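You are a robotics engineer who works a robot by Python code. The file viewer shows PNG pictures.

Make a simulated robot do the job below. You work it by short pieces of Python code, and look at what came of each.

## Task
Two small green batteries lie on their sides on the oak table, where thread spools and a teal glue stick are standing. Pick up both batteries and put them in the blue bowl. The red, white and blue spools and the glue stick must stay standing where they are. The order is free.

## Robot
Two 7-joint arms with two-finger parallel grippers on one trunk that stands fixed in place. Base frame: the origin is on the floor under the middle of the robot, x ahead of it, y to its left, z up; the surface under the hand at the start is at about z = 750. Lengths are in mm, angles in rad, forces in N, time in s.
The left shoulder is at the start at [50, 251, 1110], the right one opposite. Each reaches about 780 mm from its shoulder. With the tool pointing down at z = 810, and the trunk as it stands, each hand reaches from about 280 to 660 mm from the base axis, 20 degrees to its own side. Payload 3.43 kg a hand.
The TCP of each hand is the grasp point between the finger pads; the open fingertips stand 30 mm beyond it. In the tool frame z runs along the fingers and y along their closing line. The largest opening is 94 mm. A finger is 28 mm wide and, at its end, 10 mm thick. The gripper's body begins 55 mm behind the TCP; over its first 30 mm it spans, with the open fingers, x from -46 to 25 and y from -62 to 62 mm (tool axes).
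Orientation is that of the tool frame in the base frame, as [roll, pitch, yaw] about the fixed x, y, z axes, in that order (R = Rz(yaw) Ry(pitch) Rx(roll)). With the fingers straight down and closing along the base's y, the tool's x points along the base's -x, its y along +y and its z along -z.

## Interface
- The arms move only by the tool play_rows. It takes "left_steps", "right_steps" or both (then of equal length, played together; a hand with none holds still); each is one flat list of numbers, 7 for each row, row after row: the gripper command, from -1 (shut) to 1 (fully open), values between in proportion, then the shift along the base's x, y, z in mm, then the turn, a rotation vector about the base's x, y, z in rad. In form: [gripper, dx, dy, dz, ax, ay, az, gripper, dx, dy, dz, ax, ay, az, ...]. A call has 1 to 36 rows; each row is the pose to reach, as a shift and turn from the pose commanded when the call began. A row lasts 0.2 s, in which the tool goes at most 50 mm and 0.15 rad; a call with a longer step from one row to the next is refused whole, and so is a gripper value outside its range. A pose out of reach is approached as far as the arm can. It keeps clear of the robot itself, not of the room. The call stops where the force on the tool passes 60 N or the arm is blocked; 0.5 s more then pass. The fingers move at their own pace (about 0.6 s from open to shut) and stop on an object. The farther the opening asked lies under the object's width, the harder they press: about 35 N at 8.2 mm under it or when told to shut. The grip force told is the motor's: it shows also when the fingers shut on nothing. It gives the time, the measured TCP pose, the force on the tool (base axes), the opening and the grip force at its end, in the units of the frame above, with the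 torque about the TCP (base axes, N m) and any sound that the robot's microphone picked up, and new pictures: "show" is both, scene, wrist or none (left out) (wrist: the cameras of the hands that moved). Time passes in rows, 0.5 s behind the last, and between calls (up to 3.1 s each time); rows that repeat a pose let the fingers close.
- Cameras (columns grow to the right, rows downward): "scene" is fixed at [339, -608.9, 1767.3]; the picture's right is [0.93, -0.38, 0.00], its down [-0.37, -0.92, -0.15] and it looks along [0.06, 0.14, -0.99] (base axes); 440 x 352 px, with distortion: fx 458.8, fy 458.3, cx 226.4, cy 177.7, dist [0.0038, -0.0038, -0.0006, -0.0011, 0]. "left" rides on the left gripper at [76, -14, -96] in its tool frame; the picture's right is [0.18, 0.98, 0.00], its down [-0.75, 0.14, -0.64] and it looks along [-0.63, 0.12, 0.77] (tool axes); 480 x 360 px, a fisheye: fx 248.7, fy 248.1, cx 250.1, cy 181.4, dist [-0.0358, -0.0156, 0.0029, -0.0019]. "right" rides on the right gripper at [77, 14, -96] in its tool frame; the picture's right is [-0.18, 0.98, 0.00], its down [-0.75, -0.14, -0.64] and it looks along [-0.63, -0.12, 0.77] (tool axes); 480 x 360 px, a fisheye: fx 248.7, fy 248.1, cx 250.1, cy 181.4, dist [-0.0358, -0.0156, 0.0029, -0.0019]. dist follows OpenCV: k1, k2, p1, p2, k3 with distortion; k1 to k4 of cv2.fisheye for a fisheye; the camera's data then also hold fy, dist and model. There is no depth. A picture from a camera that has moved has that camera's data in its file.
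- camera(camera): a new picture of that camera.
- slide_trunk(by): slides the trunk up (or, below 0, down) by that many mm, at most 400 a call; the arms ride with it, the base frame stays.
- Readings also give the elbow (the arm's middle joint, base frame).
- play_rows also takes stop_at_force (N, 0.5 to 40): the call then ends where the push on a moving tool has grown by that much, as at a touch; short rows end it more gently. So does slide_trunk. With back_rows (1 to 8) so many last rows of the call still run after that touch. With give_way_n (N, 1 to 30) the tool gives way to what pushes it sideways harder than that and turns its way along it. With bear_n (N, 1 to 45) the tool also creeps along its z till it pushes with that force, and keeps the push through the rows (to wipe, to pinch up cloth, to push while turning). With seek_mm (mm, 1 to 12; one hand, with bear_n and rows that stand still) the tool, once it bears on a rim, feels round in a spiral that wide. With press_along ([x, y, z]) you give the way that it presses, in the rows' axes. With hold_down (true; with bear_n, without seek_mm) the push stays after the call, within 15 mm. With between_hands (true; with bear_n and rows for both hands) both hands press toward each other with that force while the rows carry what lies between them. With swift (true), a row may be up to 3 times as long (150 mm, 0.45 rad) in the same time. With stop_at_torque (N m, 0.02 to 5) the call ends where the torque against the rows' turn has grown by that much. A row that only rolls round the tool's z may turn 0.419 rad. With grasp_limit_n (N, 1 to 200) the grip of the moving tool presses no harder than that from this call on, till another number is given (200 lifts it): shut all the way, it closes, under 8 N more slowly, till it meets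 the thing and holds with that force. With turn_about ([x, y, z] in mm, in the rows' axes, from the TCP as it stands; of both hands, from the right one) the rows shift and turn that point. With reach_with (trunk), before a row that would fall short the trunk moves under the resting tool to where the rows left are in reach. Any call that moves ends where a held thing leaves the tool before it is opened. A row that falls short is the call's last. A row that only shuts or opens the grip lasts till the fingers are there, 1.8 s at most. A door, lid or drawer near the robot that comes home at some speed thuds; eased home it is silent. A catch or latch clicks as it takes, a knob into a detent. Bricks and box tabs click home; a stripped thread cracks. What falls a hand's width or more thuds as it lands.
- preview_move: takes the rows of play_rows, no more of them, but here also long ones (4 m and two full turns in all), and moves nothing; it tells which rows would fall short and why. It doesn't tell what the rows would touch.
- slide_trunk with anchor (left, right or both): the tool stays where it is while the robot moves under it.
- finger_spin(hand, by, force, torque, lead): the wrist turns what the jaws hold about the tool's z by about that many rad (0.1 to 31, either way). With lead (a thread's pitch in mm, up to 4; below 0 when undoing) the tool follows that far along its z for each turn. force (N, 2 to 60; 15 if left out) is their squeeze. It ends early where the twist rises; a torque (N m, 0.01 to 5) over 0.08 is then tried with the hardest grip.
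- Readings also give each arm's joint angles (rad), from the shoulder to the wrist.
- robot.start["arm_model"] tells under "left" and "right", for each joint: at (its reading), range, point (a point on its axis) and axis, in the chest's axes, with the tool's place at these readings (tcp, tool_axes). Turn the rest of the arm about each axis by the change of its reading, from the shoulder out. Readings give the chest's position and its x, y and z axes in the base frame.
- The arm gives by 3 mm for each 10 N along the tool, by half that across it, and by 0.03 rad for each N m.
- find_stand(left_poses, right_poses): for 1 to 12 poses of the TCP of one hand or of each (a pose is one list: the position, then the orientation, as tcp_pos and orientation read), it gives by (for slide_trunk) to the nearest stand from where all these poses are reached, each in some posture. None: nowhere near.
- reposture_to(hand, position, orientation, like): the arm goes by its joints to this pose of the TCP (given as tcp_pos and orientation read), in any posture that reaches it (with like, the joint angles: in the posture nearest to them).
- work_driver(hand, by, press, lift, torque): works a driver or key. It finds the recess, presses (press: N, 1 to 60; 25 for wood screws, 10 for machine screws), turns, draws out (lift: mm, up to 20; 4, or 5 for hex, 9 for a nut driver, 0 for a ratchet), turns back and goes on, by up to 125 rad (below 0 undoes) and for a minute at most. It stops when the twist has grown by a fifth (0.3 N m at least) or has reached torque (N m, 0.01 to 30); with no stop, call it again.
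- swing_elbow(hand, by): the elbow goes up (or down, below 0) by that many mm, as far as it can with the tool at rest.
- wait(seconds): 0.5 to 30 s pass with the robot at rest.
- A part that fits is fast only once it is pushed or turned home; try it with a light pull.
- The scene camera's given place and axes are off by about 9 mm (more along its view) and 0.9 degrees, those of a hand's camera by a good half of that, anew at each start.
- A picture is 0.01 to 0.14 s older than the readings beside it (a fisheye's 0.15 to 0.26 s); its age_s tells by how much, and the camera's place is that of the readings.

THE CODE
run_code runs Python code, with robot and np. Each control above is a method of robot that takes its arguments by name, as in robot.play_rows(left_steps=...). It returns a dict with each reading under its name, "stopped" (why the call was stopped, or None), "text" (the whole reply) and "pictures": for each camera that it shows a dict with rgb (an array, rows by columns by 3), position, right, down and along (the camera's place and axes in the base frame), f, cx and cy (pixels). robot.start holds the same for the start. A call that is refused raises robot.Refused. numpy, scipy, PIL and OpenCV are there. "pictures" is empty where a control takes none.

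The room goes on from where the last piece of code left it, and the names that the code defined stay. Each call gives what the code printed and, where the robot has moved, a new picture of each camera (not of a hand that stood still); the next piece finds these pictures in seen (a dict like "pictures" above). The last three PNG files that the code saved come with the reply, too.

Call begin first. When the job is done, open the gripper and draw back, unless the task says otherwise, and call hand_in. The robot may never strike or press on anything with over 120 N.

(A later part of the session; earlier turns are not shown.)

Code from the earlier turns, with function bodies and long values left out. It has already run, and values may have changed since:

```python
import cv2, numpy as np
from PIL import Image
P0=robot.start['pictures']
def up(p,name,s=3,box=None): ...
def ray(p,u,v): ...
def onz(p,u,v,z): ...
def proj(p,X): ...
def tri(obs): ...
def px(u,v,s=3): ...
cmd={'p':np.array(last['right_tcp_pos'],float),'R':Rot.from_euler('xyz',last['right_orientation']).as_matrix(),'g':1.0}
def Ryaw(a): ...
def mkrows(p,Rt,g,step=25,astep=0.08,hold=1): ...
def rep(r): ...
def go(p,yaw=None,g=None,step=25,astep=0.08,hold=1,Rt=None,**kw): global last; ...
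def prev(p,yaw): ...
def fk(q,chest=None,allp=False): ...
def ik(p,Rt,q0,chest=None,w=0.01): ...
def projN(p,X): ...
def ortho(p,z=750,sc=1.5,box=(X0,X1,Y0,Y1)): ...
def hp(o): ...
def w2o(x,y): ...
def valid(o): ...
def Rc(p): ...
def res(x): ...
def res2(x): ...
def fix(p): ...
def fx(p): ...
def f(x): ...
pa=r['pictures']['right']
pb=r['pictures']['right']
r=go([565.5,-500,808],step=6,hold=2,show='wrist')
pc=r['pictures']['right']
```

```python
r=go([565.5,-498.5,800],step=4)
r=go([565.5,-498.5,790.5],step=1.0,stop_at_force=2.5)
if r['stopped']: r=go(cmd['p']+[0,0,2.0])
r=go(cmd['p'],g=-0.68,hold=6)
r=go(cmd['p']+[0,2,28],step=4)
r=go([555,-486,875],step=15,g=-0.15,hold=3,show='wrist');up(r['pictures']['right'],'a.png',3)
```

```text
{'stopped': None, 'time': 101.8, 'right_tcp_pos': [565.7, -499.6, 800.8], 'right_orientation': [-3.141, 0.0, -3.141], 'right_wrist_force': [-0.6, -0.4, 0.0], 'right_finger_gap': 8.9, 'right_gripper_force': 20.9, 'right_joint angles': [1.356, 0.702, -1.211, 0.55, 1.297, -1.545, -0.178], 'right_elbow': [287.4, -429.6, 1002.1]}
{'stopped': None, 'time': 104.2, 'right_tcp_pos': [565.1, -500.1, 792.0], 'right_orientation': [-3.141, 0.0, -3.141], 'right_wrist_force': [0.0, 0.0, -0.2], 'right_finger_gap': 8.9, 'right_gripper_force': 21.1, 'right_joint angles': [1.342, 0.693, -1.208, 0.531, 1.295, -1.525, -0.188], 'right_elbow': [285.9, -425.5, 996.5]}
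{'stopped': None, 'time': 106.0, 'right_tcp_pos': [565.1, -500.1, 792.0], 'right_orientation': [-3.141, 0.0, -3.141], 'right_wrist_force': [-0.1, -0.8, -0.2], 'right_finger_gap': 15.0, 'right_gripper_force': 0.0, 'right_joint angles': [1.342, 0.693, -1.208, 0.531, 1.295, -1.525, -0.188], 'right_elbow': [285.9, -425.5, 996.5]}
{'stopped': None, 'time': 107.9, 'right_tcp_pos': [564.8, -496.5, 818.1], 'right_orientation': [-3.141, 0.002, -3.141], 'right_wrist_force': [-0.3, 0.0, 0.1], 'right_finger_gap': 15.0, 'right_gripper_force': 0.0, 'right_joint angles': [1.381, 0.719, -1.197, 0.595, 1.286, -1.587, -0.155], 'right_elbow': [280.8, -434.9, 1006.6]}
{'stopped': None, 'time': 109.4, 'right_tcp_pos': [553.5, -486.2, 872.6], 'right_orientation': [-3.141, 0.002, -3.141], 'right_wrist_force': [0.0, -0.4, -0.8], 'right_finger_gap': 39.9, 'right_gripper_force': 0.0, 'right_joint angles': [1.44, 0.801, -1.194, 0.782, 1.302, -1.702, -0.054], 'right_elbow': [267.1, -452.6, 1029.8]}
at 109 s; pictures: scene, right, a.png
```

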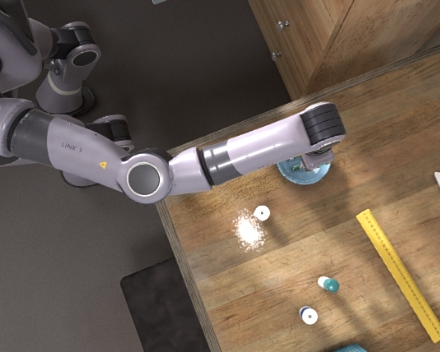

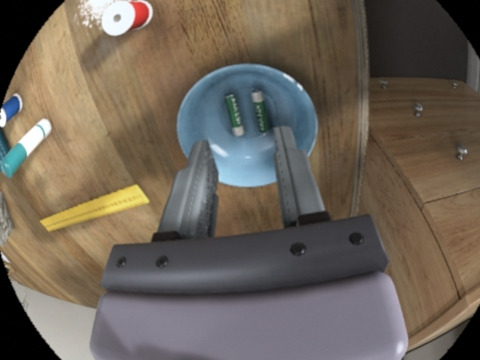

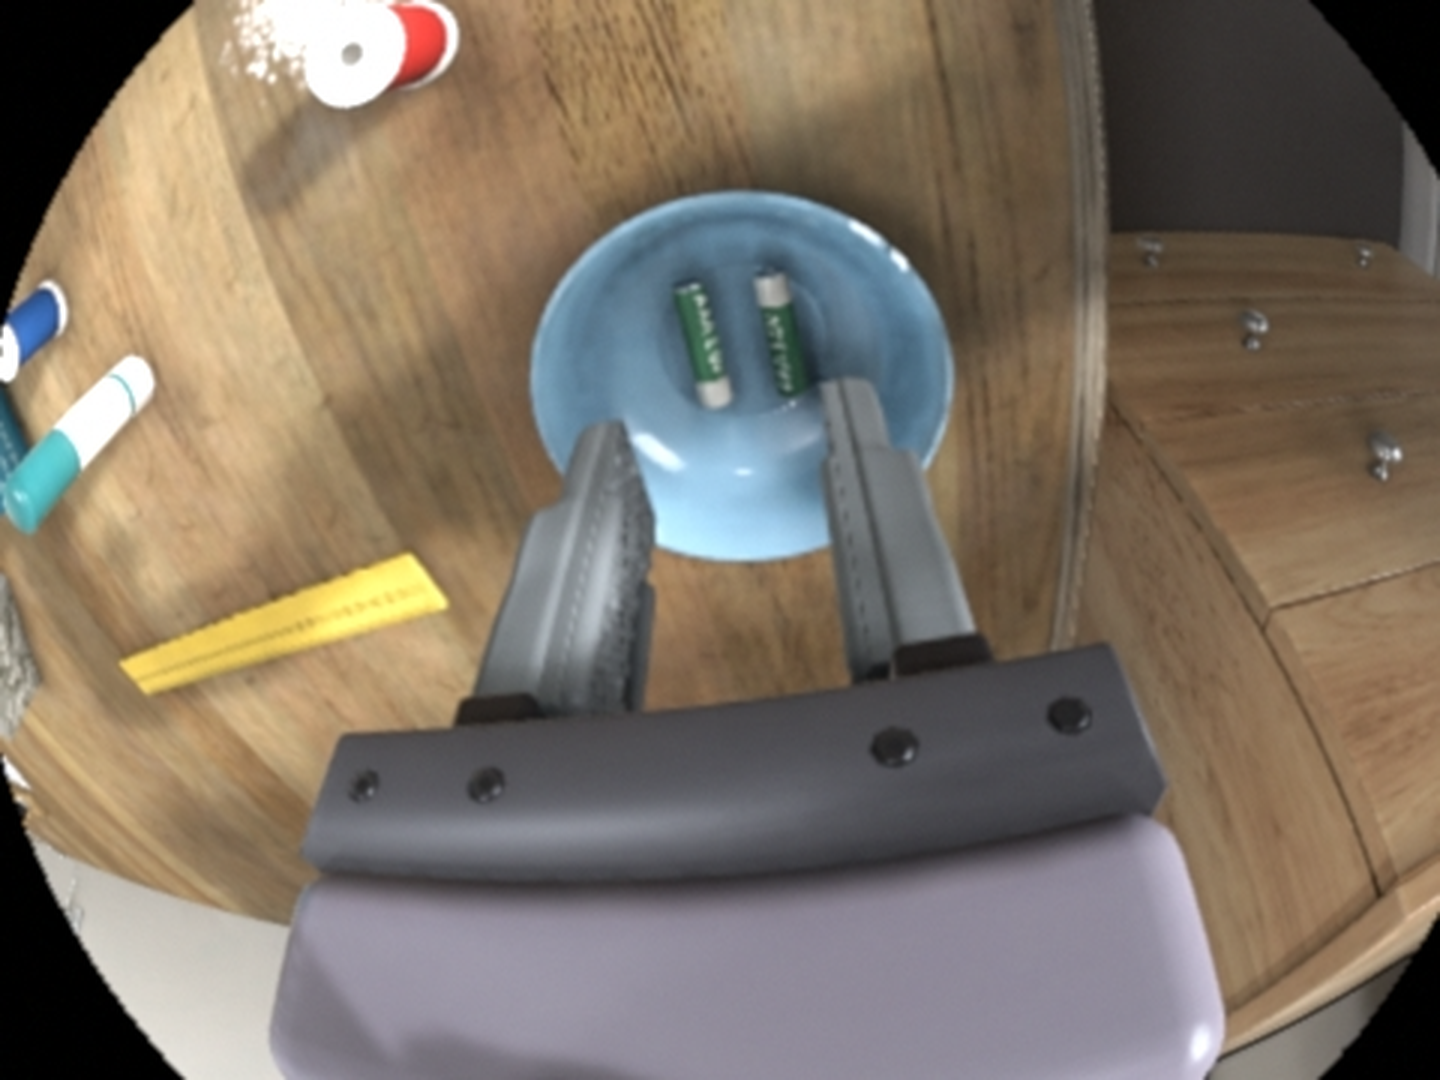

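```python
r=go([500,-480,930],g=1,step=20,hold=0)
r=go([370,-440,960],step=25,hold=3,show='both')
a=P0['scene']['rgb'][100:352,130:440];b=r['pictures']['scene']['rgb'][100:352,130:440]
Image.fromarray(np.hstack([cv2.resize(q,None,fx=3,fy=3,interpolation=cv2.INTER_CUBIC) for q in (a,b)])).save('o.png')
up(r['pictures']['right'],'a.png',3)
```

```text
{'stopped': None, 'time': 110.7, 'right_tcp_pos': [499.2, -478.9, 929.8], 'right_orientation': [-3.139, 0.0, -3.139], 'right_wrist_force': [0.2, -0.4, 0.5], 'right_finger_gap': 93.9, 'right_gripper_force': 0.1, 'right_joint angles': [1.452, 1.016, -1.126, 1.185, 1.372, -1.864, 0.122], 'right_elbow': [222.4, -493.0, 1041.8]}
{'stopped': None, 'time': 112.5, 'right_tcp_pos': [369.2, -440.8, 959.3], 'right_orientation': [-3.139, -0.001, -3.141], 'right_wrist_force': [0.0, -0.7, 0.3], 'right_finger_gap': 93.9, 'right_gripper_force': 0.0, 'right_joint angles': [1.36, 1.4, -1.005, 1.855, 1.637, -1.927, 0.454], 'right_elbow': [118.0, -544.0, 1046.7]}
at 113 s; pictures: scene, right, o.png, a.png
```

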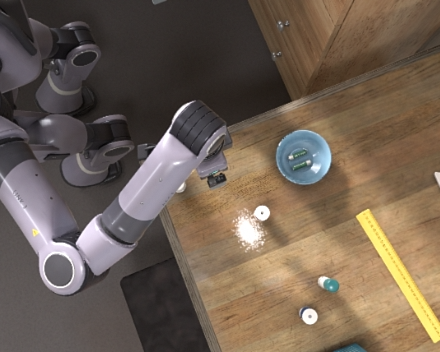

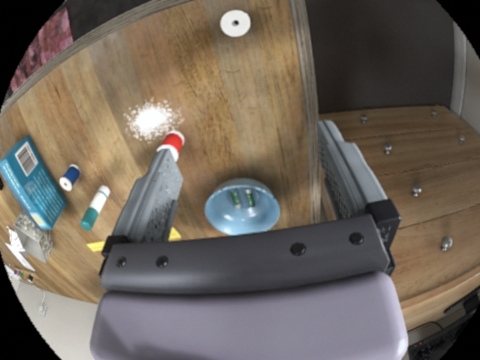

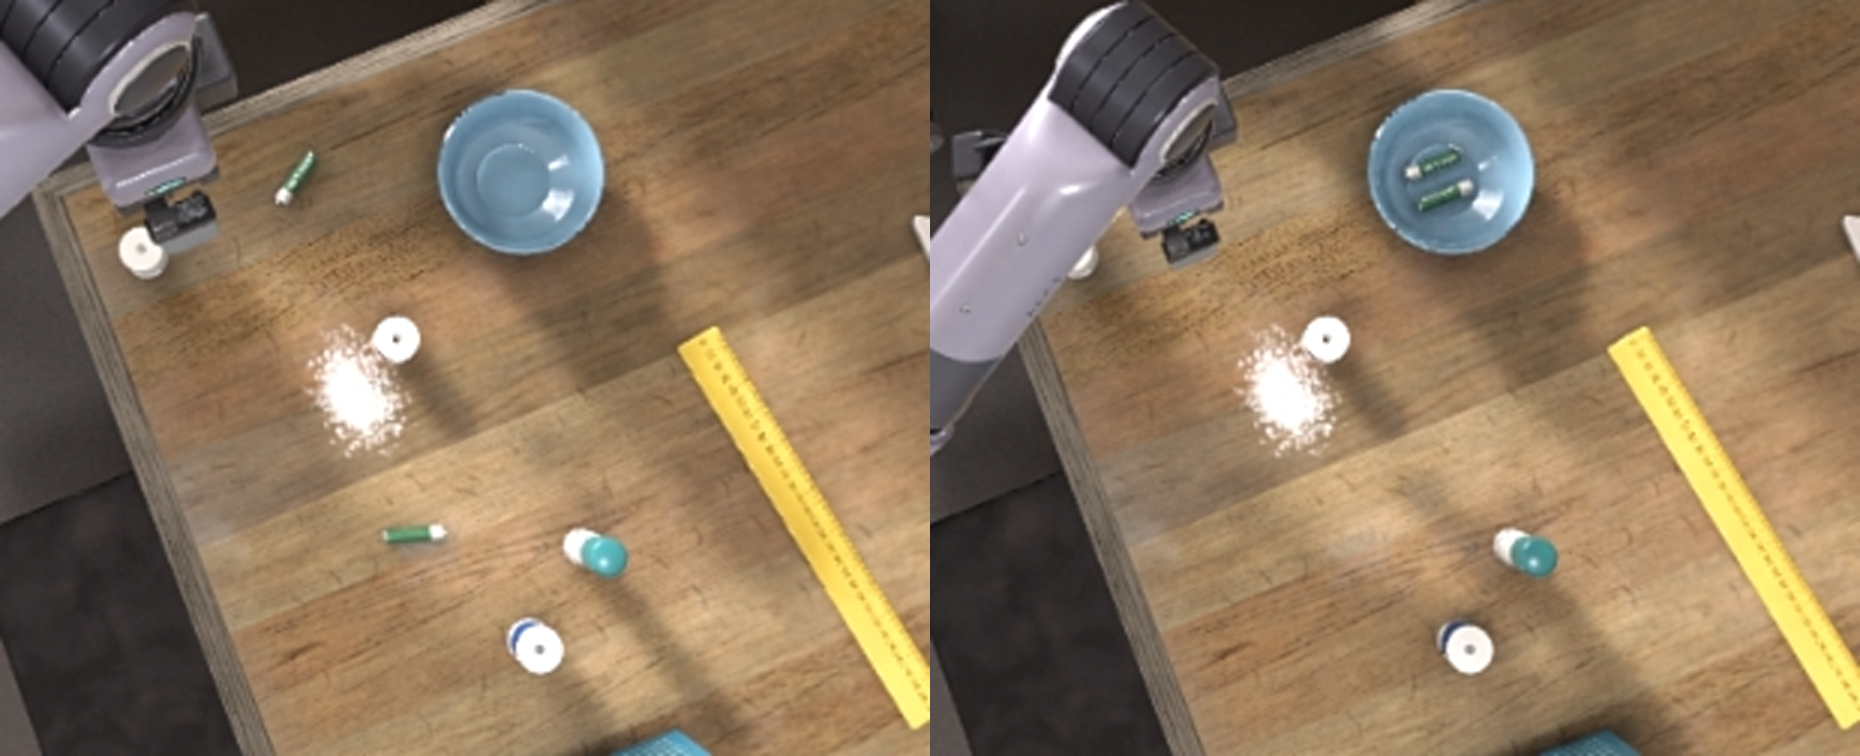

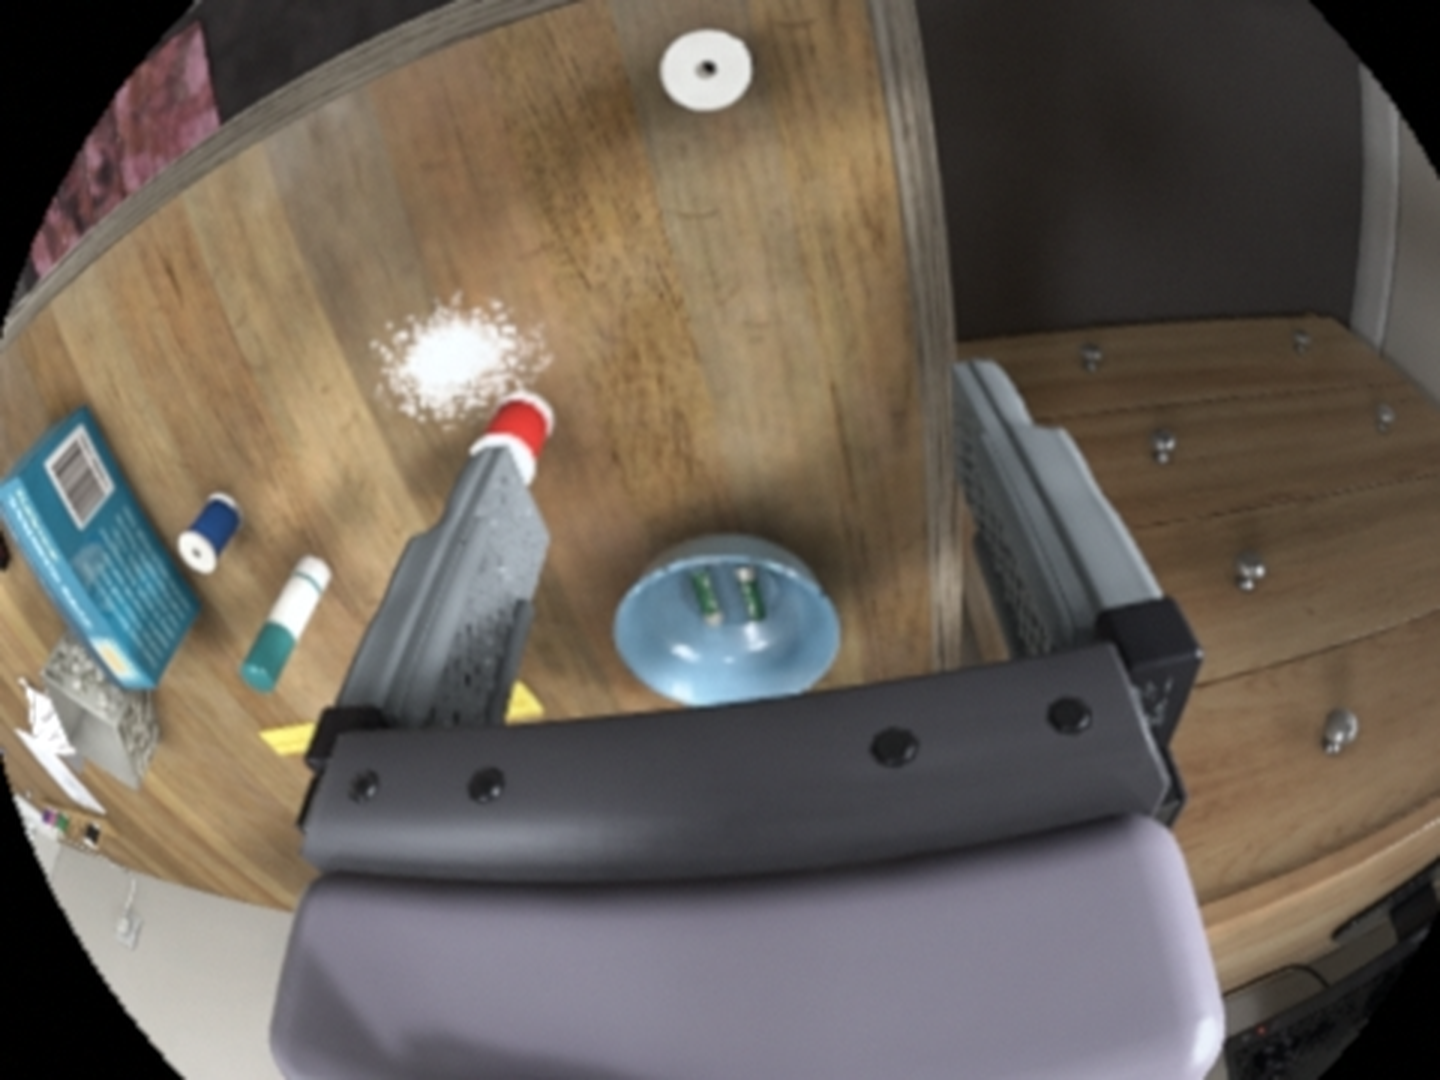

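Request:
hand_in()

```text
Handed in.
```

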